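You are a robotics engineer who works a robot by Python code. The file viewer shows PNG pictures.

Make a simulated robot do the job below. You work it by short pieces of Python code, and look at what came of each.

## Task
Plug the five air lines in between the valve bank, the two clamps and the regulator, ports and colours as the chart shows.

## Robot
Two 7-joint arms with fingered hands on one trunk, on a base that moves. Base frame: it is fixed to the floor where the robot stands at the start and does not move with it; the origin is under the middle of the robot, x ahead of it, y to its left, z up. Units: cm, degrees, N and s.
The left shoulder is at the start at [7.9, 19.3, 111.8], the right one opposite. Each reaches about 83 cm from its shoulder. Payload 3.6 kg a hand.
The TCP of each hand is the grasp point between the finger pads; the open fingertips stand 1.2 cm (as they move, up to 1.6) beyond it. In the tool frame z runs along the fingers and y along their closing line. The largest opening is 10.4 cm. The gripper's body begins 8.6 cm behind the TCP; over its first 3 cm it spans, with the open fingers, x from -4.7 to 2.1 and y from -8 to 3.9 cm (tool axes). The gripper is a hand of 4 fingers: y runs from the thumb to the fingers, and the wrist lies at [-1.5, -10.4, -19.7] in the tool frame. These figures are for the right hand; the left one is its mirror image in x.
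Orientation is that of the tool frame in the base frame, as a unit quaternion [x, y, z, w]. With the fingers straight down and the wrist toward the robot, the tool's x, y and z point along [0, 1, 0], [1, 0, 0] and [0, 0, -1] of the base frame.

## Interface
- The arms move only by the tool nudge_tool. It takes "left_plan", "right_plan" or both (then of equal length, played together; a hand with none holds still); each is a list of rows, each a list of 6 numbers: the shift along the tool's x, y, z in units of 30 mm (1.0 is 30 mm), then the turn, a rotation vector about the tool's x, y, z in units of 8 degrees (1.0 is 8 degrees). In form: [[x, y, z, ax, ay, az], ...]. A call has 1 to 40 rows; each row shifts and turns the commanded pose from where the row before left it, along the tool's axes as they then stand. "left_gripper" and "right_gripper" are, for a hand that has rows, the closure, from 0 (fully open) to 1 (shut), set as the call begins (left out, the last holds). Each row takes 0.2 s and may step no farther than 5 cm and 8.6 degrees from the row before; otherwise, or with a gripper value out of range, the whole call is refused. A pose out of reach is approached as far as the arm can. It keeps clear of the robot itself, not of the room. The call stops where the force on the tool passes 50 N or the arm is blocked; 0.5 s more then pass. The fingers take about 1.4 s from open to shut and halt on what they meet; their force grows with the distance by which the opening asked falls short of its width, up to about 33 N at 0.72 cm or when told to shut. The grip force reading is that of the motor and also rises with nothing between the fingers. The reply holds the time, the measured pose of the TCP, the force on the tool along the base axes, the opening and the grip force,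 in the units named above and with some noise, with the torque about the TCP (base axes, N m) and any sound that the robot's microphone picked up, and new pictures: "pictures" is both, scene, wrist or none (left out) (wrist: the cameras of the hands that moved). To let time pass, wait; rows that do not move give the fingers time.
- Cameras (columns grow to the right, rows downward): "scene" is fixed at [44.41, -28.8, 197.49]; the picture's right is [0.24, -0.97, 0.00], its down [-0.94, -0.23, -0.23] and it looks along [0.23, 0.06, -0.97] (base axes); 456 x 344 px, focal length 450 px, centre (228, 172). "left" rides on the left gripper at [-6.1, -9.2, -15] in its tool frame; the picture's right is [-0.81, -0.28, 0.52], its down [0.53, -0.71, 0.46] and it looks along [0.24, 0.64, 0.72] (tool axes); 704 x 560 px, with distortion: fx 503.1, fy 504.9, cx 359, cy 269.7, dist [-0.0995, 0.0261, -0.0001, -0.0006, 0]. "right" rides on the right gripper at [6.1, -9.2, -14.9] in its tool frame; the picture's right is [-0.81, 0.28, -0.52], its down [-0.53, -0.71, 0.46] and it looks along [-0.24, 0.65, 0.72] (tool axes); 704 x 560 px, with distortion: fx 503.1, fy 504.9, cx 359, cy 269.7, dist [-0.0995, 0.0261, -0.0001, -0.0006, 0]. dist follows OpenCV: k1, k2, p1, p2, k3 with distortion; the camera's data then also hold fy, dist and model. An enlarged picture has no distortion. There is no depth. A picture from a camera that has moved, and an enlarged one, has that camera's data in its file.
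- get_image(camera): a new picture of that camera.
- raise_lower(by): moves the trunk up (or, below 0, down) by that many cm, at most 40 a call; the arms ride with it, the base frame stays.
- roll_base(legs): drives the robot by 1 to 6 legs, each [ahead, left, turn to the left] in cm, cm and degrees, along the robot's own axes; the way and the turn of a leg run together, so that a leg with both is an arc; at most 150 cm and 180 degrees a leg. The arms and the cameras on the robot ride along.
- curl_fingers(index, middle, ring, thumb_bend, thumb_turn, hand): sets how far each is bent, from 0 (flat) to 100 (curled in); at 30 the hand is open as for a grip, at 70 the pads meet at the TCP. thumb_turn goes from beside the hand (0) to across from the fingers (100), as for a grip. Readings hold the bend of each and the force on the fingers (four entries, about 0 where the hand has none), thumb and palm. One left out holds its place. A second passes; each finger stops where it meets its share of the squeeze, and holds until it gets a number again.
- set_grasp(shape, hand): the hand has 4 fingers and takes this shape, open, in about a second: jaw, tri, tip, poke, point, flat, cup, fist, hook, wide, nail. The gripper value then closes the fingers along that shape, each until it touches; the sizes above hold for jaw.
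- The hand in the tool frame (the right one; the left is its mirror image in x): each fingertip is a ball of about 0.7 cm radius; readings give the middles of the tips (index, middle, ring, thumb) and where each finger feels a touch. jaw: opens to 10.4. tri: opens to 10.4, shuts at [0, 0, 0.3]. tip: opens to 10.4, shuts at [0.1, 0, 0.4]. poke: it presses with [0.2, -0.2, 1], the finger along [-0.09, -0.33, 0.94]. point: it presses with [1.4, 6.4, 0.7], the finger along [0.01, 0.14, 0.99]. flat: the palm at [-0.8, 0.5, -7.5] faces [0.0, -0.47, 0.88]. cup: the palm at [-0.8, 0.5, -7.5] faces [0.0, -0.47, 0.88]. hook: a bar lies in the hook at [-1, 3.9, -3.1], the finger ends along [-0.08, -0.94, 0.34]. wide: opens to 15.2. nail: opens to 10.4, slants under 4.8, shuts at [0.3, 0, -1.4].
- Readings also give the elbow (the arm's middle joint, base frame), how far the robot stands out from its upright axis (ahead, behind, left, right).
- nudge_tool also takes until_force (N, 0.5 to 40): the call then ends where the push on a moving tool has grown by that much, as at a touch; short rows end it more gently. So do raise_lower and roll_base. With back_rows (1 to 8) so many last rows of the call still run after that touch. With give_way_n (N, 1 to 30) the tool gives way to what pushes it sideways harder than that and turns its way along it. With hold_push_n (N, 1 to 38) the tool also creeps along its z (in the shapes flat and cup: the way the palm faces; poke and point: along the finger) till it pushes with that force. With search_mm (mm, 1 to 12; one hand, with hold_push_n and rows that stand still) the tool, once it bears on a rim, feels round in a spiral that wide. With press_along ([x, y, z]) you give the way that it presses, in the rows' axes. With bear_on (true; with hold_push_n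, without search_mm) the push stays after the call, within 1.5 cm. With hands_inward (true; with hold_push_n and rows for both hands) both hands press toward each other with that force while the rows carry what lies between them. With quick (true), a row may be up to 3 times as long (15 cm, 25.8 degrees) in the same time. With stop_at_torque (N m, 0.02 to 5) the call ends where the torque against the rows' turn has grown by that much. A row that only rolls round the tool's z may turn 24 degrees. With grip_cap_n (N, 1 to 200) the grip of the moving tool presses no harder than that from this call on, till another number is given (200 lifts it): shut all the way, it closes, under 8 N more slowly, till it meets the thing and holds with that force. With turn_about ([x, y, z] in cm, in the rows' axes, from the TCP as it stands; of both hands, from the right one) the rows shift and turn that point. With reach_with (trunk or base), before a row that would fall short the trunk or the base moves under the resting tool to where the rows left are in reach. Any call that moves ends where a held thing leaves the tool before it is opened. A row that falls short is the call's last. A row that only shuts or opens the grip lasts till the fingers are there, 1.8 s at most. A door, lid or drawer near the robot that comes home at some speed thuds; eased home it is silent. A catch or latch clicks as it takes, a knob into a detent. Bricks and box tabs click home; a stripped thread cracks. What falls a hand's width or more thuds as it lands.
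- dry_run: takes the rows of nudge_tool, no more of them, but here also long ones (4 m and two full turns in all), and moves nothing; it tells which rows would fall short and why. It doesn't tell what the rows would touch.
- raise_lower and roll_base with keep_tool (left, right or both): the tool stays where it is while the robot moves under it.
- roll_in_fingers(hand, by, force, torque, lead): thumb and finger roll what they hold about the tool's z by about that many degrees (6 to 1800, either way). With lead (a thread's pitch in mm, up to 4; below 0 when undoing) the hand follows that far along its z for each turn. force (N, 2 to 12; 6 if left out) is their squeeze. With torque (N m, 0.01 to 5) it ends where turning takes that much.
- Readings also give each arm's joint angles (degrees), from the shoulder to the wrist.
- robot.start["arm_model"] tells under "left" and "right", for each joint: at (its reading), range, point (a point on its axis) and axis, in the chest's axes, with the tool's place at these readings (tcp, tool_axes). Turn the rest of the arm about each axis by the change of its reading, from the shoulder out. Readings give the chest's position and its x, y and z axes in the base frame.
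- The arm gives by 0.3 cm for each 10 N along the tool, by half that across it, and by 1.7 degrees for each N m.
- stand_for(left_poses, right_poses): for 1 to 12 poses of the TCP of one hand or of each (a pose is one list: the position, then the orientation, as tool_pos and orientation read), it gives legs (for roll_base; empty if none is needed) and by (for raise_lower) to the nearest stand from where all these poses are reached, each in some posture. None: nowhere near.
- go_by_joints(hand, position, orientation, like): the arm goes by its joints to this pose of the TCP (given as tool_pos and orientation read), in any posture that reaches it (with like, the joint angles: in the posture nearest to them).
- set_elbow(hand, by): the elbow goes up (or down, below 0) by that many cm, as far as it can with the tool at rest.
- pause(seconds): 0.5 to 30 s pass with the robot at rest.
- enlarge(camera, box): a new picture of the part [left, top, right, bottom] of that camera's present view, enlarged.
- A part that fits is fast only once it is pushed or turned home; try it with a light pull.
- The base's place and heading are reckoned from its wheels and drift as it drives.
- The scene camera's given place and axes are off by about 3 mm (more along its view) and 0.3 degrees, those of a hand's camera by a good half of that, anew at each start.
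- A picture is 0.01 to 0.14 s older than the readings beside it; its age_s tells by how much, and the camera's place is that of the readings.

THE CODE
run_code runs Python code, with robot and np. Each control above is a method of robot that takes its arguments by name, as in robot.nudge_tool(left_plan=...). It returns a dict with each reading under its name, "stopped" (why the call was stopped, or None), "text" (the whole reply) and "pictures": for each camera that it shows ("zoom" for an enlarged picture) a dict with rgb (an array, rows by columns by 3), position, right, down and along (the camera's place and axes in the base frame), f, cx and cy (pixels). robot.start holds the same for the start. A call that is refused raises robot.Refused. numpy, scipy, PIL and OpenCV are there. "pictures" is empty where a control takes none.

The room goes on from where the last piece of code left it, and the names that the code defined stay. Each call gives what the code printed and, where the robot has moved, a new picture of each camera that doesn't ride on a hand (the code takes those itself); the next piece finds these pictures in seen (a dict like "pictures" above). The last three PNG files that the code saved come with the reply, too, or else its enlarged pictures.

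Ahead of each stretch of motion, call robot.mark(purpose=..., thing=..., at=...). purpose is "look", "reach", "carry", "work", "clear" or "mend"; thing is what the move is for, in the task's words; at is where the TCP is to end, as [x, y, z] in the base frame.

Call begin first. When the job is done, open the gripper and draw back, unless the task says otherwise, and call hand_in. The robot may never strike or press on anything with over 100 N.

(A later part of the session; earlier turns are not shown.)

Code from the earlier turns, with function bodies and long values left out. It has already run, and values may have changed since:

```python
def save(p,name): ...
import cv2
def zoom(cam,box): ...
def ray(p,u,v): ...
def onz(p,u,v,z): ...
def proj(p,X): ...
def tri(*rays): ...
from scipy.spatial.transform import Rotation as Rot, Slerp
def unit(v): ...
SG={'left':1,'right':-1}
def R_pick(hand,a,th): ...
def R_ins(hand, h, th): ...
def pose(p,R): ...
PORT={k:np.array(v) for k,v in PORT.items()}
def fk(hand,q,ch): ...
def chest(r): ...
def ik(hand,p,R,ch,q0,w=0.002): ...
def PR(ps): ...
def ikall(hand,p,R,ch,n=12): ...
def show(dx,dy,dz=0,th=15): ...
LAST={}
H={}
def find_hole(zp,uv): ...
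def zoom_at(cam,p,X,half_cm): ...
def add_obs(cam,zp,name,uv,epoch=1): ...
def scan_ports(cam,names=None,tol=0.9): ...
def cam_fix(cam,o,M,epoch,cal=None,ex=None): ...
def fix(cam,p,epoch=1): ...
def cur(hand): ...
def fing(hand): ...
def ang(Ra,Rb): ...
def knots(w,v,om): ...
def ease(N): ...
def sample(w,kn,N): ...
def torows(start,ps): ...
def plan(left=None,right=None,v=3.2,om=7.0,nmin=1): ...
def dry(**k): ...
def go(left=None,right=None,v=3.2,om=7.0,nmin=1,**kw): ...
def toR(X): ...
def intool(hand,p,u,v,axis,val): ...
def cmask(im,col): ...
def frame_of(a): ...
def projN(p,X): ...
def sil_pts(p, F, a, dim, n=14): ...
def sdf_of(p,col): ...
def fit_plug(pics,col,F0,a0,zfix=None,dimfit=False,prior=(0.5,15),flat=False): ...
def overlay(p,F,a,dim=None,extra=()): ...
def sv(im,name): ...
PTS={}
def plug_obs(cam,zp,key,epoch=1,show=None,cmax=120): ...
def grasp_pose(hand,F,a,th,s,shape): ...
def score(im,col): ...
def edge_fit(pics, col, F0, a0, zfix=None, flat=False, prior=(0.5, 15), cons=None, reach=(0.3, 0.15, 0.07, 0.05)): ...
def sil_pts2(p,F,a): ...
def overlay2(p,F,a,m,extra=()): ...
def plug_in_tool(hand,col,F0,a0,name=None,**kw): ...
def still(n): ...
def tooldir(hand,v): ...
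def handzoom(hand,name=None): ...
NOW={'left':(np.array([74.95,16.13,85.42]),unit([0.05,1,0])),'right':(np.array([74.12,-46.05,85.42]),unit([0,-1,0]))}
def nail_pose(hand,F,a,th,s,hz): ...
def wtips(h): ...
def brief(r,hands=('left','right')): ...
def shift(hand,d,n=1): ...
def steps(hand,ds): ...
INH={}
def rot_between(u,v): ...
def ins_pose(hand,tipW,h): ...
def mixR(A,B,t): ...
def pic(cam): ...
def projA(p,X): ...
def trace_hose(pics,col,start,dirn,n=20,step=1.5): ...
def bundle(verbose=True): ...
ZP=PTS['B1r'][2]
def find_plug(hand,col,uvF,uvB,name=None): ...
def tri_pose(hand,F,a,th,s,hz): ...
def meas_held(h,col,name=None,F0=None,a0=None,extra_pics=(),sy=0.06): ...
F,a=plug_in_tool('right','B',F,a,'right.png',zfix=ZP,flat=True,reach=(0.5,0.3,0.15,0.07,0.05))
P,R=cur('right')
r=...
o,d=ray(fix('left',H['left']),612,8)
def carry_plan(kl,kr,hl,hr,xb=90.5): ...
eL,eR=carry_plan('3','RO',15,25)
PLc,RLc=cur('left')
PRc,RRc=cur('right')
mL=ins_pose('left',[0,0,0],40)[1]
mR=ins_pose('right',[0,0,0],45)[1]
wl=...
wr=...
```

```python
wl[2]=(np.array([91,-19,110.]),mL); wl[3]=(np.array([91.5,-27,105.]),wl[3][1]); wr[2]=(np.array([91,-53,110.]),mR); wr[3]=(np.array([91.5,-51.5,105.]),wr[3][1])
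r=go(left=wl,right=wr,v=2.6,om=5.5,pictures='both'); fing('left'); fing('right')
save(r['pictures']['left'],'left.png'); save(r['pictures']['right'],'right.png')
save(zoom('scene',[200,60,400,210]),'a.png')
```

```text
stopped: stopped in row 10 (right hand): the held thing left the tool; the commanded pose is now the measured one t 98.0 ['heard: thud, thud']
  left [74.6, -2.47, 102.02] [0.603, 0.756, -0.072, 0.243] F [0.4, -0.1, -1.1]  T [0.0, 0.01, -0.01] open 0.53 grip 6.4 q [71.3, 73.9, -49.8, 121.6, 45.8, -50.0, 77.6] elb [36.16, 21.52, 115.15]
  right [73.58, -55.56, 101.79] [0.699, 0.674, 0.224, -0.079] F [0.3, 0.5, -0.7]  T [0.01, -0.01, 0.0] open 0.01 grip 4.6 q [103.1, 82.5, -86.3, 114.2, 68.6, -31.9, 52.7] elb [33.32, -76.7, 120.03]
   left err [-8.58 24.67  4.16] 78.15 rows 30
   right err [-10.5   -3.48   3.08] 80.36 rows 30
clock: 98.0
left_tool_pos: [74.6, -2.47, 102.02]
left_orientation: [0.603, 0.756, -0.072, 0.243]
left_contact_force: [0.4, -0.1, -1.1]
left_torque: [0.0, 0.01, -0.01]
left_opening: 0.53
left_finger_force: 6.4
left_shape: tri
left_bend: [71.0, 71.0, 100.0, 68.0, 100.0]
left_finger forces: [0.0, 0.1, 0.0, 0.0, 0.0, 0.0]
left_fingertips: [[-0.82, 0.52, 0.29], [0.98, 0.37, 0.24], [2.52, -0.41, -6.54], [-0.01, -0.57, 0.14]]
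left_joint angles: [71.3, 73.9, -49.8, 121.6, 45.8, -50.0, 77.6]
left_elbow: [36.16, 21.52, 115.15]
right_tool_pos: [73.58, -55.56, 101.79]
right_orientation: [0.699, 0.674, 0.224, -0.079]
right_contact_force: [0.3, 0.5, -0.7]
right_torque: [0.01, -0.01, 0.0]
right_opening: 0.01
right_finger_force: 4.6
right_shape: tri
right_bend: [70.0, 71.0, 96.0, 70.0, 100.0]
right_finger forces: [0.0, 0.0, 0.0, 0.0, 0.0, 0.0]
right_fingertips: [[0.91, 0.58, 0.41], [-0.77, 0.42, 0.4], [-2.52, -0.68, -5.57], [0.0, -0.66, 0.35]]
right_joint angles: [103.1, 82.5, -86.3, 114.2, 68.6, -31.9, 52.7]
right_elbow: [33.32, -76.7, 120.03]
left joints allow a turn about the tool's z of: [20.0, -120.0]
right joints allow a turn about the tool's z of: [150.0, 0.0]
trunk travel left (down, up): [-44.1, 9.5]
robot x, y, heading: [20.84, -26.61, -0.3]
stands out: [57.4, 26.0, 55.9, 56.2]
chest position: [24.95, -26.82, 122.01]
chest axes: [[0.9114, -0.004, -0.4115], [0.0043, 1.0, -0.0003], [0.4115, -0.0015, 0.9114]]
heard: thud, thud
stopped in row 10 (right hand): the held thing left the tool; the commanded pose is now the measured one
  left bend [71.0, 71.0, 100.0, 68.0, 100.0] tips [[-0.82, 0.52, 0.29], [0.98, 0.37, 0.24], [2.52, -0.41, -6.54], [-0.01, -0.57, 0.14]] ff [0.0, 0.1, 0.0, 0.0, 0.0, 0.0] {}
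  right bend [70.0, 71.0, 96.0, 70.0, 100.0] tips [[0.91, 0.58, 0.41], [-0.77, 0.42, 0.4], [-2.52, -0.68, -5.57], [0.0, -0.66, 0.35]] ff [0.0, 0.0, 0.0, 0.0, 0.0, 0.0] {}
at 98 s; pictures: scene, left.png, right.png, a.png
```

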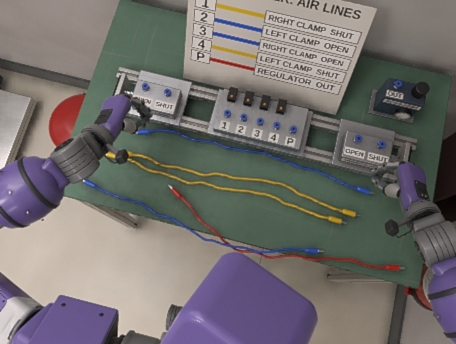

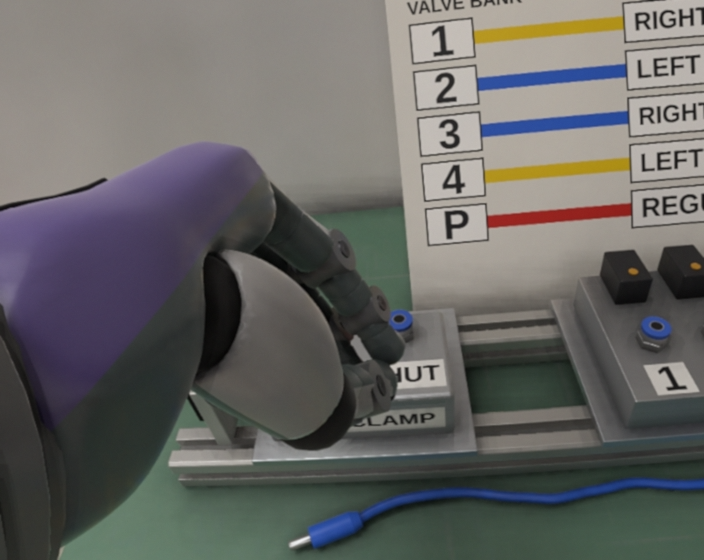

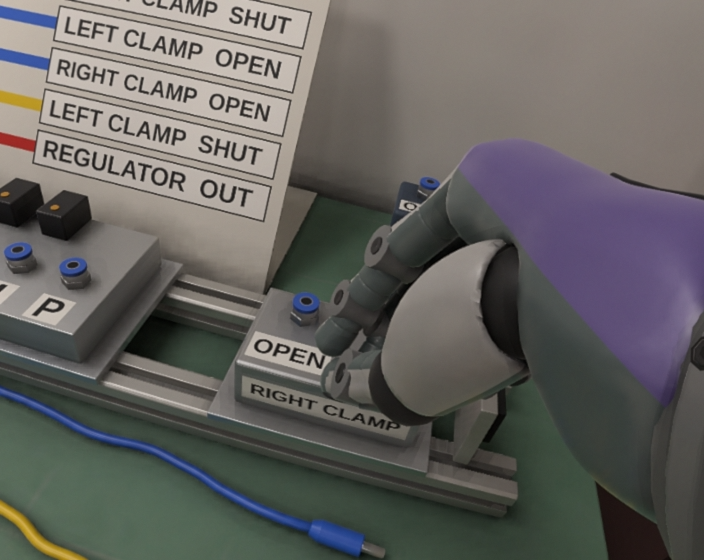

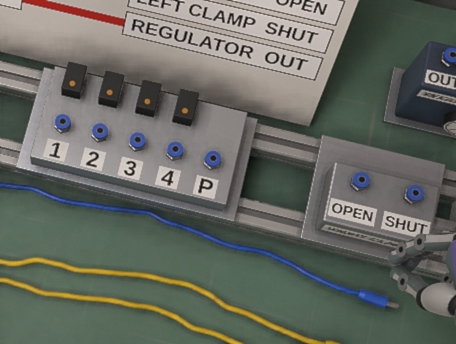

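```python
scan_ports('left'); scan_ports('right'); bundle(False); ZP=PTS['B1r'][2]
def find_plug2(hand,col,uvF,uvB,name=None):
    p=pic(hand); F=onz(p,*uvF,ZP); a=unit(F-onz(p,*uvB,ZP))
    zp=fix(hand,zoom_at(hand,p,F-a*1.5,3.5)); zs=fix('scene',zoom_at('scene',pic('scene'),F-a*1.5,3.5))
    F,a,m,c=edge_fit([zp],col,F,a,zfix=ZP,flat=True,reach=(0.5,0.3,0.15,0.07,0.05))
    F2,a2,m2,c2=edge_fit([zs],col,F,a,zfix=ZP,flat=True,reach=(0.5,0.3,0.15,0.1))
    print(hand,F,round(np.degrees(np.arctan2(a[1],a[0])),1),c,'| scene',F2,round(np.degrees(np.arctan2(a2[1],a2[0])),1),c2)
    if name: sv(np.hstack([overlay2(zp,F,a,m[0]),cv2.resize(overlay2(zs,F2,a2,m2[0]),(746,563))]),name)
    return F,a
NOW['left']=find_plug2('left','B',(311,538),(361,519),'a.png'); NOW['right']=find_plug2('right','B',(362,545),(310,528),'b.png')
pl=pic('left'); pr=pic('right')
for n,p,uv,z in(('L rail foot',pl,(330,486),85),('L plate edge',pl,(330,460),88.5),('R rail foot',pr,(420,492),85),('R plate edge',pr,(420,468),88.5),('R rail end',pr,(505,517),85)): print(n,onz(p,*uv,z))
```

```text
left {'1': array([0.23, 0.14]), 'LS': array([0.17, 0.11])}
right {'4': array([0.48, 0.07]), 'P': array([0.44, 0.07]), 'RO': array([0.31, 0.06]), 'REG': array([0.3 , 0.13])}
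rms 0.24 max 1.0 cost 33.7 n 73 {'D': array([ 0.21, -0.32,  0.02]), 'scene': array([ 0.09,  0.05, -0.49,  0.03, -0.14,  0.08]), 'left': array([ 0.02, -0.16,  0.05, -0.17, -0.03, -0.  ]), 'right': array([-0.07,  0.1 , -0.24,  0.12, -0.05, -0.01])}
left [75.4   2.91 85.53] 109.4 8.8 | scene [75.49  2.95 85.53] 108.9 5.4
right [ 74.08 -58.75  85.53] -95.9 28.7 | scene [ 74.04 -58.62  85.53] -95.5 8.8
L rail foot [78.98  2.1  85.  ]
L plate edge [78.86  1.48 88.5 ]
R rail foot [ 78.66 -62.04  85.  ]
R plate edge [ 78.22 -61.17  88.5 ]
R rail end [ 78.31 -67.88  85.  ]
at 98 s; pictures: a.png, b.png
```

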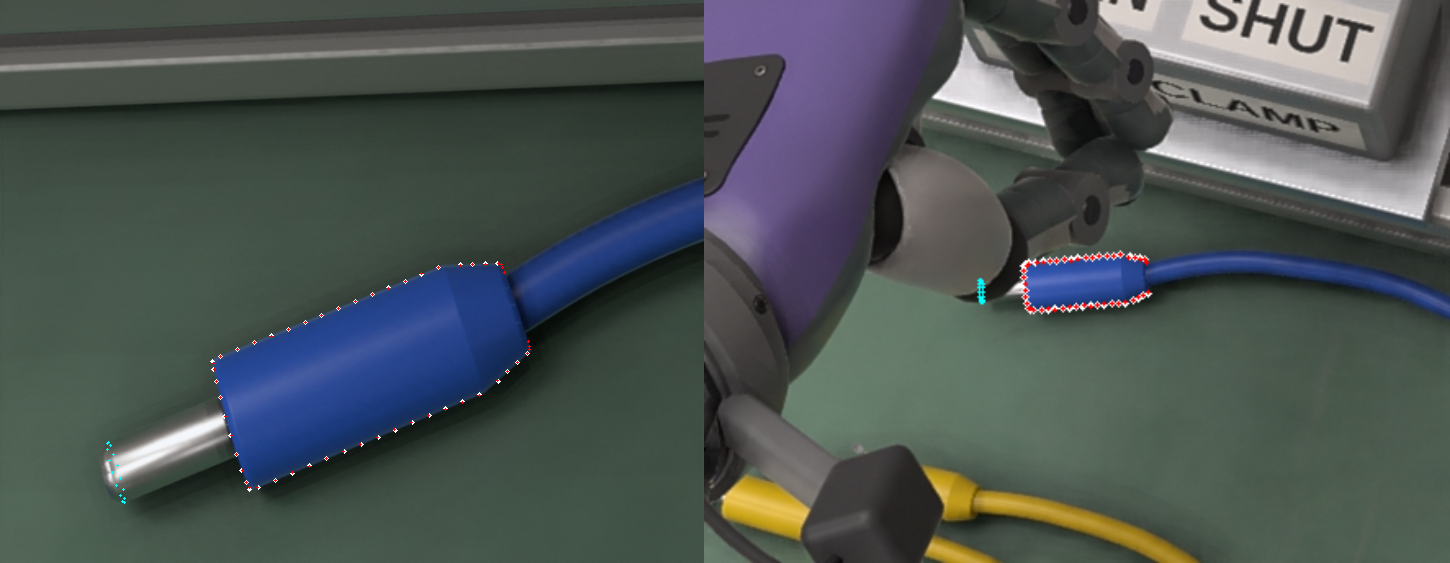

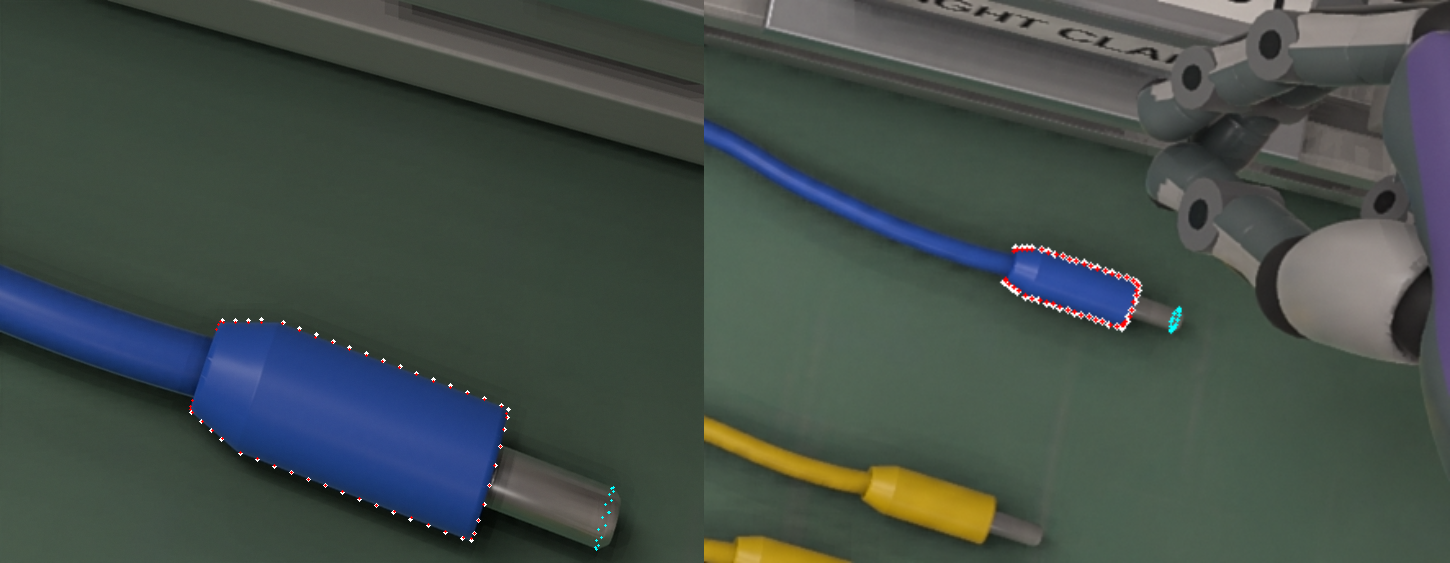

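```python
def yawv(d): return np.array([np.cos(np.radians(d)),np.sin(np.radians(d)),0])
def Ry(d): return Rot.from_euler('y',d,degrees=True).as_matrix()
RLd=Ry(6)@R_pick('left',yawv(97),0); RRd=Ry(6)@R_pick('right',yawv(-92),0)
pLd=np.array([77.45,1.1,86.3])-RLd@np.array([-0.9,5.8,0.3]); pRd=np.array([76.0,-56.4,86.3])-RRd@np.array([0.9,5.8,0.3]); print(pLd,pRd)
robot.mark(purpose='mend',thing='both plugs of the blue air line: draw them off the rail',at=[float(x) for x in pLd])
PLc,RLc=cur('left'); PRc,RRc=cur('right')
r=go(left=[(pLd+[-1,0,10],mixR(RLc,RLd,.7)),(pLd+[-0.3,0,4],RLd),(pLd+[0,0,1.6],RLd)],right=[(pRd+[-1,0,10],mixR(RRc,RRd,.7)),(pRd+[-0.3,0,4],RRd),(pRd+[0,0,1.6],RRd)],v=2,om=5,left_gripper=0.0,right_gripper=0.0,pictures='wrist')
fing('left'); fing('right'); wtips('left'); wtips('right')
save(r['pictures']['left'],'left.png'); save(r['pictures']['right'],'right.png')
```

```text
[71.65  1.29 87.21] [ 70.24 -57.1   87.21]
stopped: None t 101.0 []
  left [71.75, 1.29, 88.83] [0.663, 0.747, -0.034, -0.037] F [-0.1, 0.2, 0.0]  T [0.01, 0.02, 0.02] open 9.79 grip 0.0 q [72.0, 62.7, -59.1, 109.7, 45.3, -69.5, 53.9] elb [40.24, 18.9, 110.85]
  right [70.2, -57.12, 88.67] [0.718, 0.694, -0.038, -0.036] F [0.4, 0.3, -0.2]  T [-0.03, -0.04, -0.01] open 9.82 grip 0.1 q [97.9, 70.3, -92.5, 110.8, 52.1, -55.0, 55.1] elb [39.32, -74.75, 116.94]
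   left err [0.1  0.   0.02] 0.32 rows 12
   right err [-0.04 -0.02 -0.14] 0.08 rows 12
  left bend [30.0, 30.0, 95.0, 34.0, 97.0] tips [[-0.88, 5.9, 0.27], [0.74, 5.88, 0.4], [2.5, -0.63, -5.58], [0.06, -5.92, 0.18]] ff [0.0, 0.1, 0.1, 0.1, 0.0, 0.1] {}
  right bend [30.0, 30.0, 95.0, 34.0, 98.0] tips [[0.89, 5.91, 0.3], [-0.77, 5.86, 0.42], [-2.49, -0.65, -5.42], [-0.07, -5.96, 0.27]] ff [0.1, 0.0, 0.1, 0.1, 0.0, 0.0] {}
  left index [77.66  1.12 87.96] thumb [65.88  0.65 89.24] touch []
  right index [ 76.07 -56.43  87.75] thumb [ 64.25 -56.99  89.02] touch []
at 101 s; pictures: scene, left.png, right.png
```

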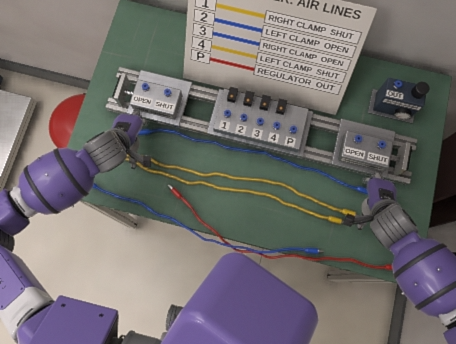

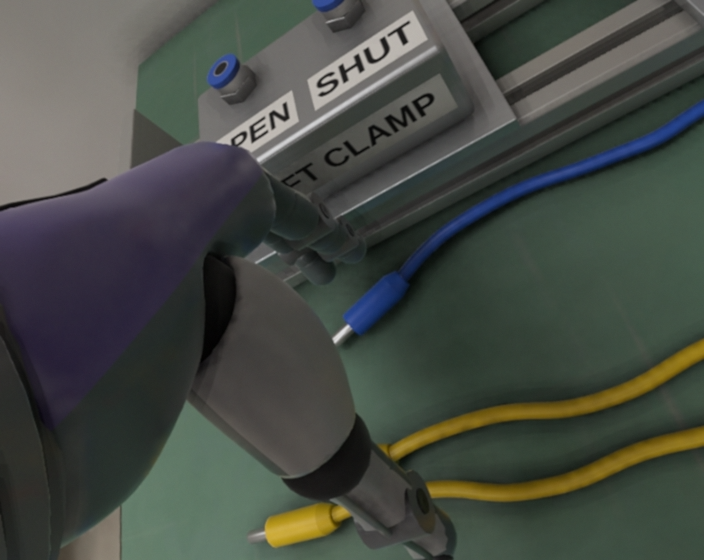

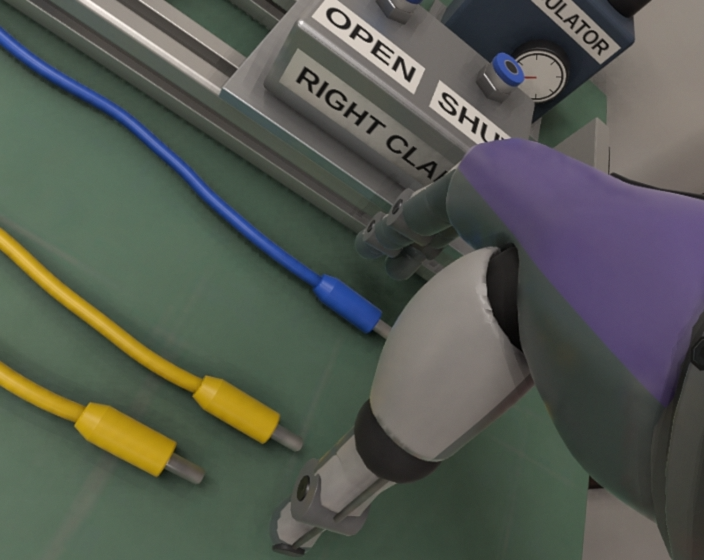

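```python
dl=[(0,0,-.9),(-.1,0,-.9),(-.8,0,0),(-1.0,0,0),(-.9,0,0),(0,0,0),(0.2,0,1.2),(0.3,0,1.2)]
dr=[(0,0,-.8),(-.1,0,-.8),(-.7,0,0),(-.8,0,0),(-.6,0,0),(0,0,0),(0.2,0,1.2),(0.3,0,1.2)]
r=robot.nudge_tool(left_plan=steps('left',dl),right_plan=steps('right',dr),until_force=7); brief(r); fing('left'); fing('right'); wtips('left'); wtips('right')
def refind(hand,col,F,a,name=None):
    p=pic(hand); zp=fix(hand,zoom_at(hand,p,F-a*1.5,4.5))
    F,a,_,c=fit_plug([zp],col,F,a,zfix=ZP,flat=True,prior=(2,30))
    F,a,m,c=edge_fit([zp],col,F,a,zfix=ZP,flat=True)
    print(hand,F,round(np.degrees(np.arctan2(a[1],a[0])),1),c)
    if name: sv(overlay2(zp,F,a,m[0]),name)
    return F,a
NOW['left']=refind('left','B',np.array([73.4,3,ZP]),yawv(100),'a.png'); NOW['right']=refind('right','B',np.array([72.6,-58.7,ZP]),yawv(-93),'b.png')
```

```text
stopped: None t 104.5 []
  left [69.42, 1.25, 89.45] [0.663, 0.747, -0.034, -0.037] F [0.7, -0.4, -0.2]  T [-0.01, -0.02, 0.01] open 9.79 grip 0.1 q [71.5, 66.7, -59.9, 115.7, 45.4, -69.8, 57.1] elb [38.88, 20.0, 112.14]
  right [68.48, -57.11, 89.6] [0.718, 0.694, -0.038, -0.036] F [-0.8, 0.0, -0.2]  T [-0.01, 0.0, 0.01] open 9.83 grip 0.1 q [97.1, 73.1, -90.8, 115.1, 51.7, -56.7, 55.7] elb [38.02, -75.15, 117.57]
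  left bend [30.0, 30.0, 95.0, 34.0, 97.0] tips [[-0.88, 5.9, 0.27], [0.74, 5.88, 0.4], [2.5, -0.63, -5.58], [0.06, -5.92, 0.18]] ff [0.0, 0.1, 0.1, 0.1, 0.1, 0.0] {}
  right bend [30.0, 30.0, 95.0, 34.0, 98.0] tips [[0.89, 5.91, 0.3], [-0.77, 5.86, 0.42], [-2.49, -0.65, -5.42], [-0.07, -5.96, 0.27]] ff [0.0, 0.0, 0.0, 0.1, 0.0, 0.0] {}
  left index [75.33  1.08 88.58] thumb [63.55  0.61 89.86] touch []
  right index [ 74.35 -56.42  88.68] thumb [ 62.53 -56.98  89.95] touch []
left [73.17  2.67 85.53] 113.7 6.3
right [ 72.51 -58.2   85.53] -102.1 22.1
at 105 s; pictures: scene, a.png, b.png
```

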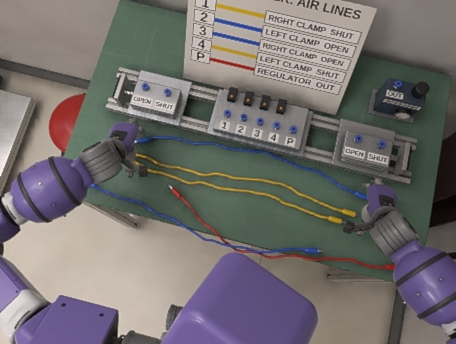

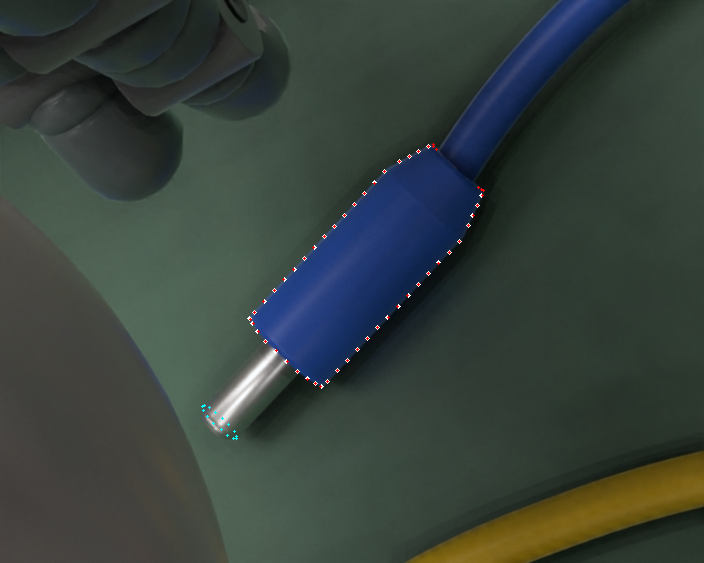

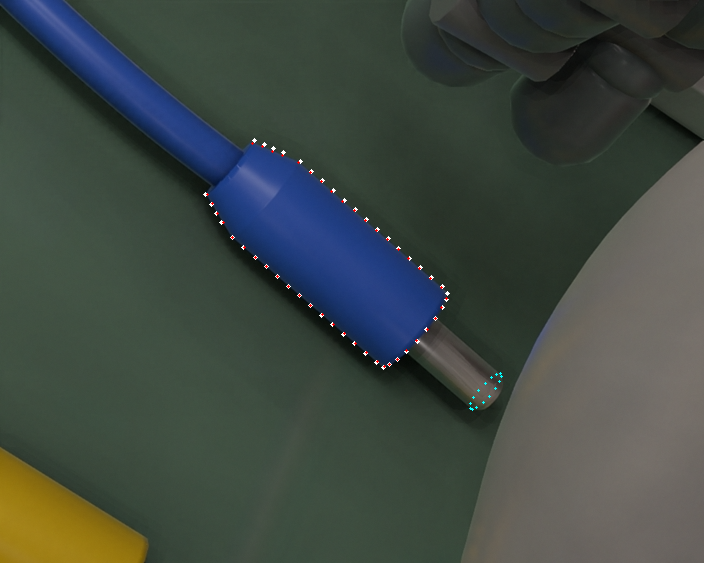

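```python
gl=tri_pose('left',*NOW['left'],2,1.55,1.25); gr=tri_pose('right',*NOW['right'],2,1.55,1.25)
robot.mark(purpose='reach',thing='both plugs of the blue air line',at=[float(x) for x in gr[0]])
PLc,RLc=cur('left'); PRc,RRc=cur('right')
r=go(left=[(gl[0]+[-2.2,0,3.0],mixR(RLc,gl[1],.5)),(gl[0]+[-0.1,0,2.0],gl[1]),gl],right=[(gr[0]+[-2.2,0,3.0],mixR(RRc,gr[1],.5)),(gr[0]+[-0.1,0,2.0],gr[1]),gr],v=0.7,om=4,left_gripper=0.765,right_gripper=0.765,until_force=7,pictures='wrist')
fing('left'); fing('right'); wtips('left'); wtips('right')
for h in('left','right'):
    P,R=cur(h); p=r['pictures'][h]; p2=robot.get_image(camera=h)['pictures'][h]
    print(h,R.T@(p['position']-P),R.T@(p2['position']-P),(R.T@np.column_stack([p['right'],p['down'],p['along']])).round(4).T.tolist(),(R.T@p2['along']).round(4).tolist())
    NOW[h]=plug_in_tool(h,'B',*NOW[h],h+'.png',zfix=ZP,flat=True,reach=(0.5,0.3,0.15,0.07,0.05))
```

```text
stopped: None t 107.9 []
  left [73.73, 1.21, 86.58] [0.546, 0.837, 0.01, -0.017] F [-0.7, 0.1, 0.4]  T [0.0, 0.01, -0.02] open 2.33 grip 0.2 q [70.3, 55.4, -61.0, 107.2, 29.4, -78.5, 73.3] elb [42.39, 16.45, 108.44]
  right [72.98, -56.7, 86.63] [0.778, 0.628, -0.01, 0.012] F [-0.5, -0.2, -1.3]  T [0.01, -0.01, 0.02] open 2.62 grip 0.1 q [93.6, 64.6, -92.2, 108.5, 36.4, -59.0, 73.6] elb [41.53, -72.96, 115.3]
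   left err [-0.07 -0.03 -0.02] 0.29 rows 13
   right err [ 0.14 -0.03  0.03] 0.44 rows 13
  left bend [60.0, 61.0, 95.0, 61.0, 100.0] tips [[-0.92, 1.97, 0.4], [0.89, 1.86, 0.41], [2.52, -0.72, -5.5], [-0.01, -2.06, 0.24]] ff [0.0, 0.0, 0.1, 0.0, 0.0, 0.0] {}
  right bend [61.0, 60.0, 95.0, 60.0, 100.0] tips [[0.82, 1.9, 0.4], [-0.88, 2.01, 0.45], [-2.49, -0.65, -5.42], [0.03, -2.02, 0.32]] ff [0.1, 0.0, 0.0, 0.1, 0.0, 0.0] {}
  left index [75.9   1.18 86.14] thumb [71.84  0.38 86.34] touch []
  right index [ 75.01 -56.31  86.22] thumb [ 71.01 -56.25  86.3 ] touch []
left [ -6.12  -9.11 -15.05] [ -6.12  -9.11 -15.05] [[-0.811, -0.2792, 0.5141], [0.5335, -0.7135, 0.4542], [0.24, 0.6426, 0.7276]] [0.24, 0.6426, 0.7276]
left F [73.05  2.45 85.53] a [-0.4   0.91  0.  ] cost 2.3 n 33 | tool F [ 1.37 -0.12  1.1 ] a [ 1.   -0.    0.04] cam [ -6.21  -8.98 -15.07]
right [  6.22  -9.21 -14.89] [  6.22  -9.21 -14.89] [[-0.8087, 0.277, -0.5189], [-0.5356, -0.7112, 0.4553], [-0.243, 0.6462, 0.7235]] [-0.243, 0.6462, 0.7235]
right F [ 72.41 -58.25  85.53] a [-0.22 -0.98  0.  ] cost 5.4 n 31 | tool F [-1.6  -0.24  1.15] a [-1.   -0.01  0.03] cam [  6.28  -9.45 -14.99]
at 108 s; pictures: scene, left.png, right.png
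```

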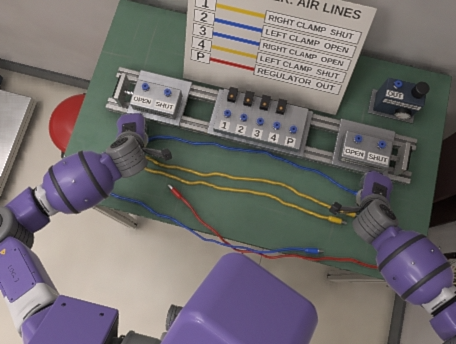

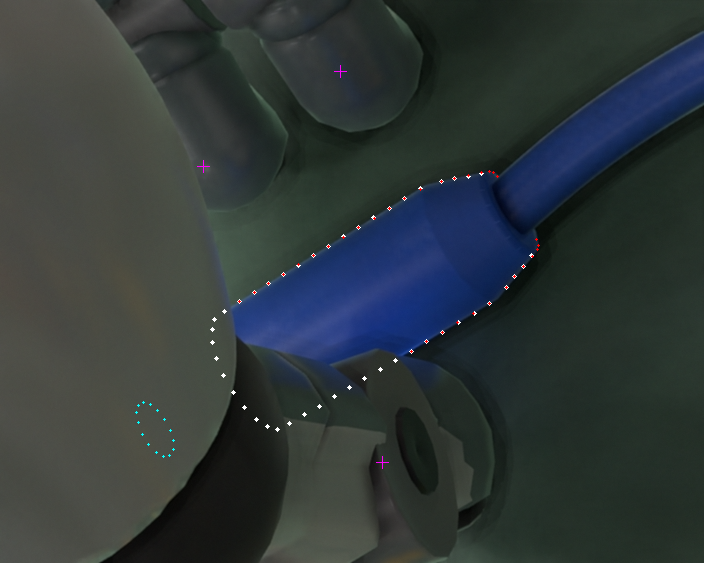

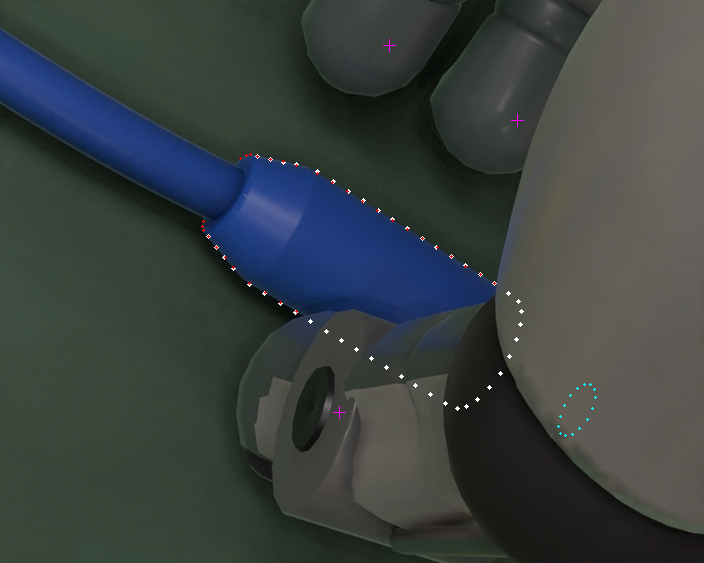

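```python
def ortho(M): U,_,V=np.linalg.svd(np.array(M,float)); return U@V
TC={'left':(np.array([-6.08,-9.18,-14.96]),ortho(np.array([[-0.8098,-0.277,0.5173],[0.534,-0.7125,0.455],[0.2425,0.6447,0.725]]).T)),
    'right':(np.array([6.1,-9.18,-14.93]),ortho(np.array([[-0.8093,0.2757,-0.5185],[-0.5345,-0.7122,0.4552],[-0.2438,0.6457,0.7237]]).T))}
def toolpic(hand,zp):
    q=dict(zp); o,M=cam_fix(hand,*TC[hand],1); q['position']=o; q['right'],q['down'],q['along']=M.T; return q
BOX={'left':[265,275,475,443],'right':[245,275,455,443]}
def held(h,col,name=None,init=None,sy=0.05):
    T=np.array(LAST[h+'_fingertips']); zp=toolpic(h,zoom(h,BOX[h])); F0,a0=init or INH[h]
    def cons(F,a):
        d=[(F+a*(T[i][0]-F[0])/a[0])[1]-T[i][1] for i in(0,1,3)]
        return [((d[0]+d[1])/2+d[2])/2/sy,(d[0]-d[1])/0.15]
    F,a,m,c=edge_fit([zp],col,np.array(F0,float),unit(a0),cons=cons,reach=(0.4,0.25,0.12,0.07,0.05))
    if name: sv(overlay2(zp,F,a,m[0],extra=T),name)
    INH[h]=(F,a); G=F-a*F[0]/a[0]; B=F-a*3.24
    print('  ',h,'cost',c,'s',round(F[0]/a[0],2),'G',G,'theta',round(np.degrees(np.arctan2(a[2],abs(a[0]))),1),'side',round(np.degrees(np.arcsin(a[1])),1),'back px',projN(zp,B).round(1))
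r=robot.nudge_tool(left_plan=[[-0.04,-0.02,0.08,0,0,0]]+still(4),right_plan=[[0,-0.05,0.08,0,0,0]]+still(4),hold_push_n=8); brief(r); fing('left'); fing('right'); wtips('left'); wtips('right')
r=robot.nudge_tool(left_plan=still(8),right_plan=still(8),left_gripper=1.0,right_gripper=1.0,grip_cap_n=6,hold_push_n=12); brief(r); fing('left'); fing('right'); wtips('left'); wtips('right')
for h in('left','right'): held(h,'B',h+'.png',init=([1.5*SG[h],-0.2,0.6],[SG[h],-0.04,0.03]))
```

```text
stopped: None t 109.4 []
  left [73.78, 1.2, 86.26] [0.546, 0.837, 0.011, -0.015] F [0.4, 0.8, 7.4] [0.26, 0.75, 8.66] T [-0.06, -0.02, 0.04] open 2.4 grip 0.0 q [69.7, 55.3, -60.9, 106.9, 28.7, -77.9, 73.6] elb [42.03, 16.45, 107.96]
  right [72.87, -56.64, 86.11] [0.777, 0.629, -0.008, 0.012] F [0.6, 0.5, 6.9] [-0.69, 0.17, 7.98] T [0.04, 0.06, -0.03] open 2.51 grip 0.1 q [92.8, 64.5, -92.1, 108.3, 35.7, -58.5, 74.0] elb [41.17, -73.29, 115.09]
  left bend [60.0, 61.0, 95.0, 61.0, 100.0] tips [[-0.92, 1.97, 0.4], [0.89, 1.86, 0.41], [2.52, -0.72, -5.5], [-0.01, -2.06, 0.24]] ff [3.4, 0.1, 0.1, 0.0, 4.4, 0.0] {'left_touch': [[-1.36, 2.05, 1.13], None, None, [-0.41, -2.33, 1.25]]}
  right bend [61.0, 61.0, 95.0, 60.0, 100.0] tips [[0.94, 1.84, 0.29], [-0.82, 1.95, 0.41], [-2.49, -0.65, -5.42], [-0.01, -1.81, 0.34]] ff [1.0, 0.0, 0.0, 0.0, 5.7, 0.0] {'right_touch': [[1.32, 1.97, 1.08], None, None, [0.42, -2.15, 1.11]]}
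  left index [75.95  1.17 85.83] thumb [71.9   0.37 86.02] touch [array([76.19,  0.82, 85.08]), array([71.8 , -0.07, 84.99])]
  right index [ 74.87 -56.11  85.81] thumb [ 71.1  -56.28  85.75] touch [array([ 75.07, -55.79,  85.01]), array([ 70.86, -55.81,  84.97])]
stopped: None t 111.7 []
  left [73.9, 1.1, 86.32] [0.545, 0.838, 0.01, -0.012] F [2.2, 0.3, 12.5] [1.34, 0.39, 11.92] T [-0.07, -0.01, -0.01] open 0.69 grip 5.9 q [69.6, 55.1, -60.8, 106.7, 28.5, -77.7, 73.6] elb [41.96, 16.45, 108.17]
  right [72.69, -56.56, 86.33] [0.777, 0.63, -0.009, 0.012] F [-2.7, 0.9, 11.8] [-2.56, 1.0, 12.14] T [0.08, 0.25, -0.01] open 0.67 grip 6.2 q [92.7, 64.5, -92.0, 108.3, 36.0, -58.6, 73.9] elb [41.17, -73.29, 115.09]
  left bend [67.0, 67.0, 100.0, 67.0, 100.0] tips [[-0.9, 0.94, 0.39], [0.9, 1.12, 0.38], [2.49, -0.62, -6.48], [-0.04, -1.35, 0.27]] ff [7.9, 3.7, 0.0, 0.0, 12.3, 0.0] {'left_touch': [[-1.03, 0.87, 0.88], [0.92, 0.62, 0.53], None, [-0.05, -1.1, 0.72]]}
  right bend [69.0, 69.0, 100.0, 65.0, 100.0] tips [[0.84, 0.92, 0.39], [-0.87, 0.83, 0.46], [-2.45, -0.54, -6.46], [0.01, -1.5, 0.28]] ff [3.2, 3.0, 0.0, 0.0, 17.9, 0.1] {'right_touch': [[0.75, 0.44, 0.56], [-0.86, 0.29, 0.46], None, [0.2, -1.48, 0.93]]}
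  left index [75.12  0.67 85.91] thumb [72.68  0.52 86.04] touch [array([75.1 ,  0.54, 85.41]), array([74.09,  2.21, 85.82]), array([72.91,  0.63, 85.59])]
  right index [ 73.76 -55.94  85.92] thumb [ 71.22 -56.25  86.04] touch [array([ 73.28, -55.93,  85.75]), array([ 72.8 , -57.47,  85.9 ]), array([ 71.28, -56.09,  85.38])]
   left cost 9.4 s 1.48 G [ 0.   -0.15  0.54] theta 0.6 side 0.1 back px [497.6 261. ]
   right cost 8.2 s 1.81 G [ 0.   -0.28  0.5 ] theta 1.3 side -3.1 back px [233.7 260.4]
at 112 s; pictures: scene, left.png, right.png
```

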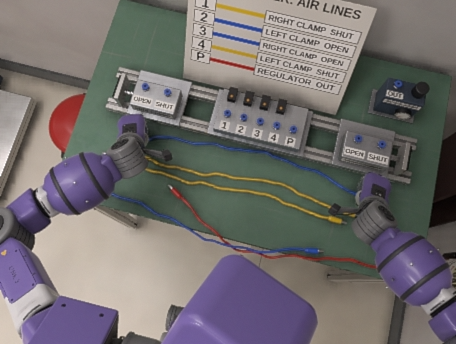

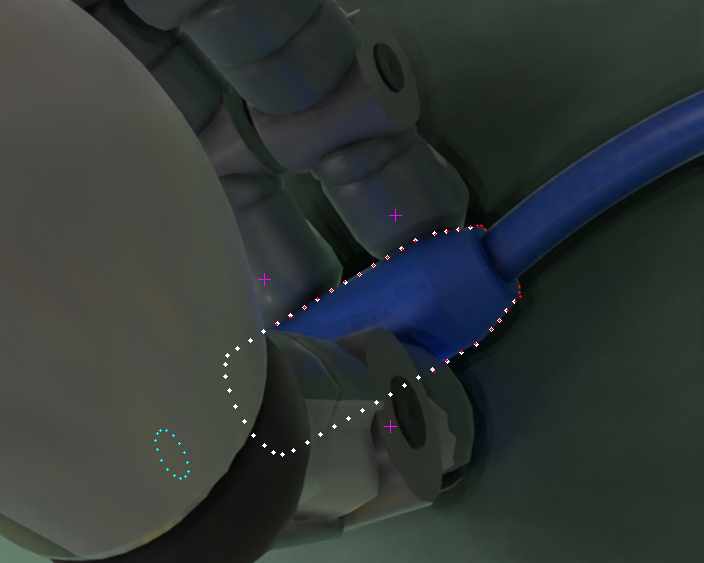

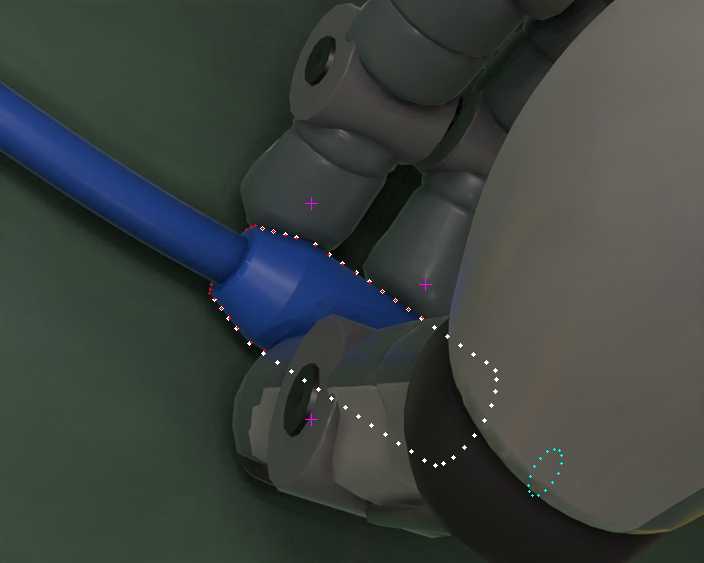

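```python
up=[(0,0,0)]*5+[(0,0,.8)]*3+[(0,0,0)]*3
r=robot.nudge_tool(left_plan=steps('left',up),right_plan=steps('right',up),left_gripper=1.0,right_gripper=1.0,grip_cap_n=18); brief(r); fing('left'); fing('right')
for h in('left','right'): held(h,'B',h+'.png')
```

```text
stopped: None t 114.1 []
  left [73.83, 1.08, 88.05] [0.547, 0.837, 0.009, -0.017] F [0.4, -0.1, -0.2] [-0.15, -0.24, 0.17] T [0.01, 0.03, -0.03] open 0.54 grip 17.2 q [71.0, 55.8, -59.6, 108.6, 30.5, -80.4, 72.5] elb [42.17, 16.9, 108.64]
  right [72.78, -56.69, 88.12] [0.777, 0.629, -0.01, 0.012] F [0.4, -0.1, -0.3] [-0.05, 0.16, -0.09] T [0.01, -0.01, 0.0] open 0.43 grip 18.1 q [94.3, 65.7, -90.7, 110.4, 38.1, -60.8, 72.3] elb [41.08, -73.63, 115.83]
  left bend [67.0, 68.0, 100.0, 67.0, 100.0] tips [[-0.92, 1.05, 0.54], [0.9, 1.02, 0.46], [2.51, -0.39, -6.59], [-0.02, -1.11, 0.38]] ff [8.4, 8.0, 0.0, 0.0, 15.8, 0.0] {'left_touch': [[-0.91, 0.47, 0.63], [0.9, 0.51, 0.56], None, [0.02, -0.77, 0.51]]}
  right bend [69.0, 70.0, 100.0, 66.0, 100.0] tips [[0.75, 0.82, 0.43], [-1.01, 0.76, 0.43], [-2.49, -0.33, -6.48], [-0.12, -1.22, 0.31]] ff [8.8, 8.5, 0.0, 0.1, 17.1, 0.0] {'right_touch': [[0.7, 0.36, 0.55], [-0.85, 0.26, 0.41], None, [-0.1, -0.92, 0.31]]}
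   left cost 7.0 s 1.56 G [ 0.   -0.03  0.8 ] theta -4.5 side -3.3 back px [500.3 260.3]
   right cost 7.5 s 1.9 G [ 0.   -0.19  0.64] theta 1.7 side -2.8 back px [237.2 262. ]
at 114 s; pictures: scene, left.png, right.png
```

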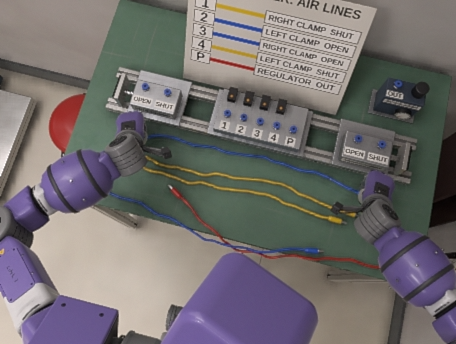

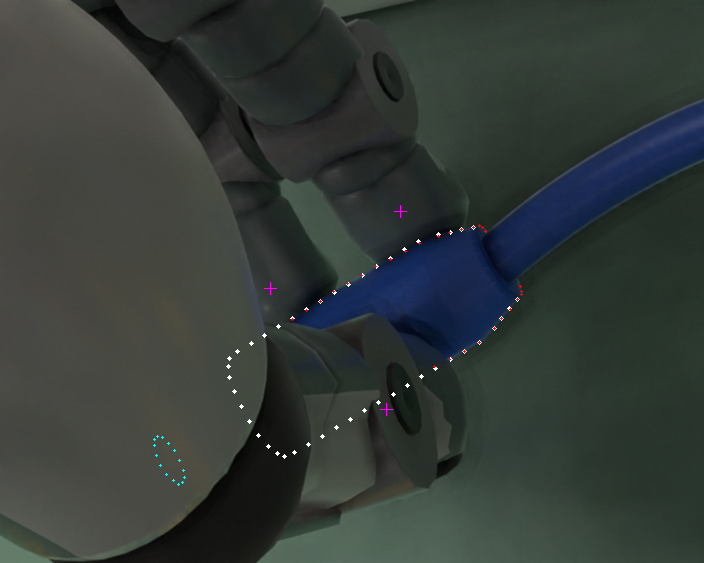

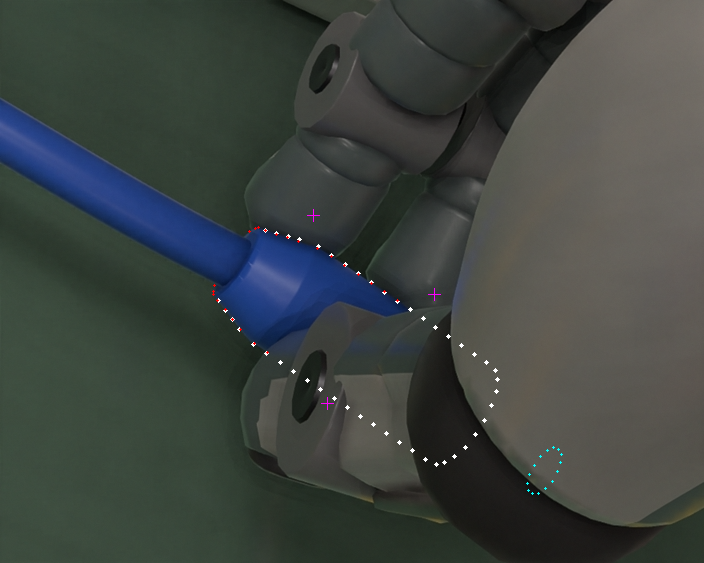

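```python
r=robot.pause(seconds=2); brief(r,()); fing('left'); fing('right')
for h in('left','right'): held(h,'B')
robot.mark(purpose='carry',thing='blue air line for port 3 and RIGHT CLAMP OPEN',at=[float(x) for x in PORT['RO']+[0,0,2]])
PLc,RLc=cur('left'); PRc,RRc=cur('right')
L1=Ry(-45)@R_pick('left',yawv(92),0); R1=Ry(-45)@R_pick('right',yawv(-92),0)
L2=Ry(-70)@R_pick('left',yawv(90),0); R2=Ry(-70)@R_pick('right',yawv(-90),0)
wl=[(np.array([73.5,-2,91.]),L1),(np.array([75,-6,99.]),L2)]; wr=[(np.array([73,-55,91.]),R1),(np.array([75,-53,99.]),R2)]
dry(left=wl,right=wr,v=2,om=5.5)
```

```text
stopped: None t 116.1 []
  left bend [68.0, 68.0, 100.0, 67.0, 100.0] tips [[-0.81, 0.88, 0.41], [0.9, 0.94, 0.46], [2.51, -0.39, -6.59], [0.03, -1.21, 0.36]] ff [8.6, 7.5, 0.0, 0.0, 15.9, 0.0] {'left_touch': [[-0.78, 0.49, 0.53], [0.93, 0.43, 0.5], None, [0.05, -0.7, 0.47]]}
  right bend [70.0, 69.0, 100.0, 66.0, 100.0] tips [[0.92, 0.83, 0.46], [-0.86, 0.85, 0.35], [-2.49, -0.33, -6.48], [-0.12, -1.22, 0.31]] ff [8.2, 9.3, 0.0, 0.0, 18.0, 0.0] {'right_touch': [[0.79, 0.51, 0.45], [-0.92, 0.39, 0.53], None, [-0.07, -0.91, 0.39]]}
   left cost 12.9 s 1.5 G [ 0.   -0.12  0.74] theta 7.1 side 3.5 back px [497.1 268. ]
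   right cost 8.0 s 1.91 G [ 0.   -0.17  0.66] theta 3.1 side -0.1 back px [237.4 265.6]
17 rows: every row is in reach
left fingertips at the last pose, as now bent (base frame): [[75.7, -6.7, 99.7], [75.7, -5.0, 99.7], [68.7, -3.5, 100.9], [74.9, -5.8, 97.8]]
right fingertips at the last pose, as now bent (base frame): [[75.7, -52.1, 99.5], [75.7, -53.9, 99.5], [68.8, -55.4, 100.8], [74.9, -53.1, 97.6]]
at 116 s; pictures: scene, 338_zoom.png, 339_zoom.png
```

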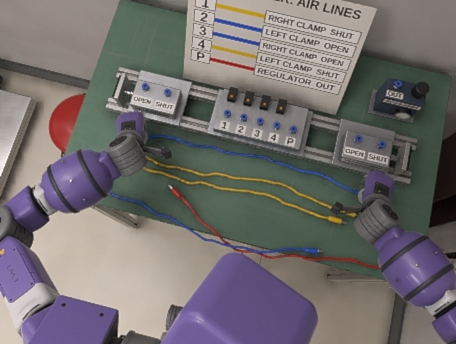

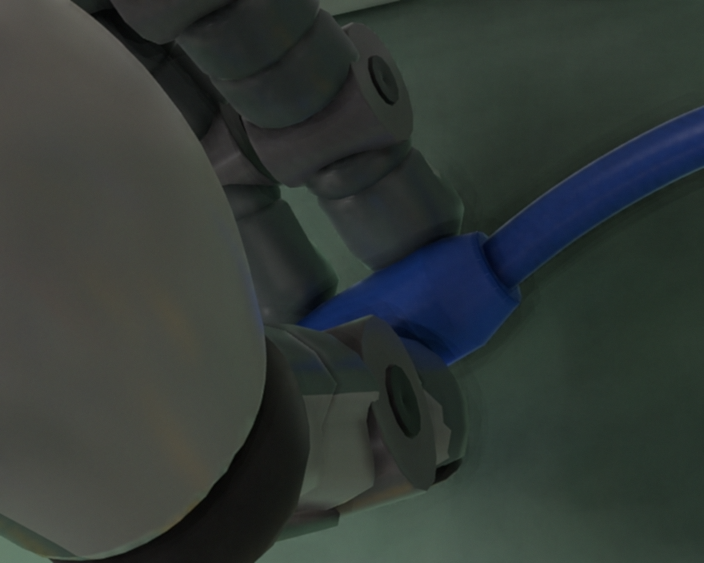

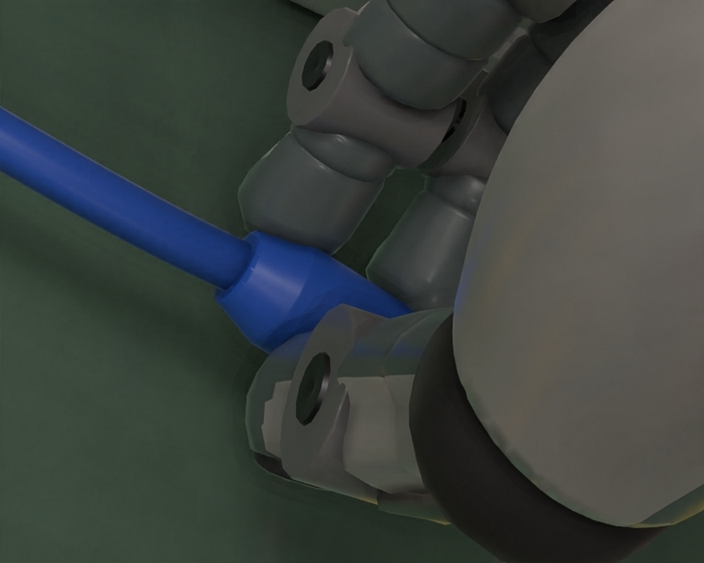

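```python
for i in range(2):
    r=robot.pause(seconds=1.5); brief(r,()); fing('left'); fing('right')
    for h in('left','right'): held(h,'B',h+'.png')
```

```text
stopped: None t 117.6 []
  left bend [68.0, 68.0, 100.0, 67.0, 100.0] tips [[-0.81, 0.88, 0.41], [0.9, 0.94, 0.46], [2.51, -0.39, -6.59], [0.03, -1.21, 0.36]] ff [8.0, 8.0, 0.0, 0.0, 15.6, 0.0] {'left_touch': [[-0.77, 0.52, 0.51], [0.88, 0.49, 0.49], None, [0.13, -0.69, 0.5]]}
  right bend [70.0, 69.0, 100.0, 66.0, 100.0] tips [[0.99, 0.75, 0.32], [-0.86, 0.85, 0.35], [-2.49, -0.33, -6.48], [-0.23, -1.34, 0.27]] ff [8.1, 9.4, 0.0, 0.0, 18.0, 0.0] {'right_touch': [[0.79, 0.31, 0.42], [-0.97, 0.34, 0.53], None, [-0.01, -0.82, 0.44]]}
   left cost 10.2 s 1.57 G [ 0.   -0.13  0.75] theta -0.5 side 0.2 back px [499.8 270.7]
   right cost 6.0 s 1.89 G [ 0.   -0.25  0.57] theta 4.4 side 2.2 back px [236.8 271.1]
stopped: None t 119.1 []
  left bend [68.0, 68.0, 100.0, 67.0, 100.0] tips [[-0.81, 0.88, 0.41], [0.9, 0.94, 0.46], [2.51, -0.39, -6.59], [0.03, -1.21, 0.36]] ff [7.7, 8.2, 0.0, 0.0, 15.5, 0.0] {'left_touch': [[-0.81, 0.46, 0.49], [0.95, 0.48, 0.53], None, [0.13, -0.72, 0.56]]}
  right bend [69.0, 70.0, 100.0, 67.0, 100.0] tips [[0.58, 0.91, 0.42], [-0.98, 0.63, 0.45], [-2.49, -0.33, -6.48], [-0.08, -1.24, 0.23]] ff [9.8, 7.4, 0.0, 0.0, 16.0, 0.0] {'right_touch': [[0.61, 0.45, 0.61], [-0.89, 0.3, 0.47], None, [-0.02, -0.86, 0.53]]}
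   left cost 11.2 s 1.58 G [ 0.   -0.12  0.76] theta -2.5 side -0.4 back px [500.9 271.5]
   right cost 11.2 s 1.96 G [ 0.   -0.19  0.68] theta -1.8 side -7.1 back px [239.7 262.1]
at 119 s; pictures: scene, left.png, right.png
```

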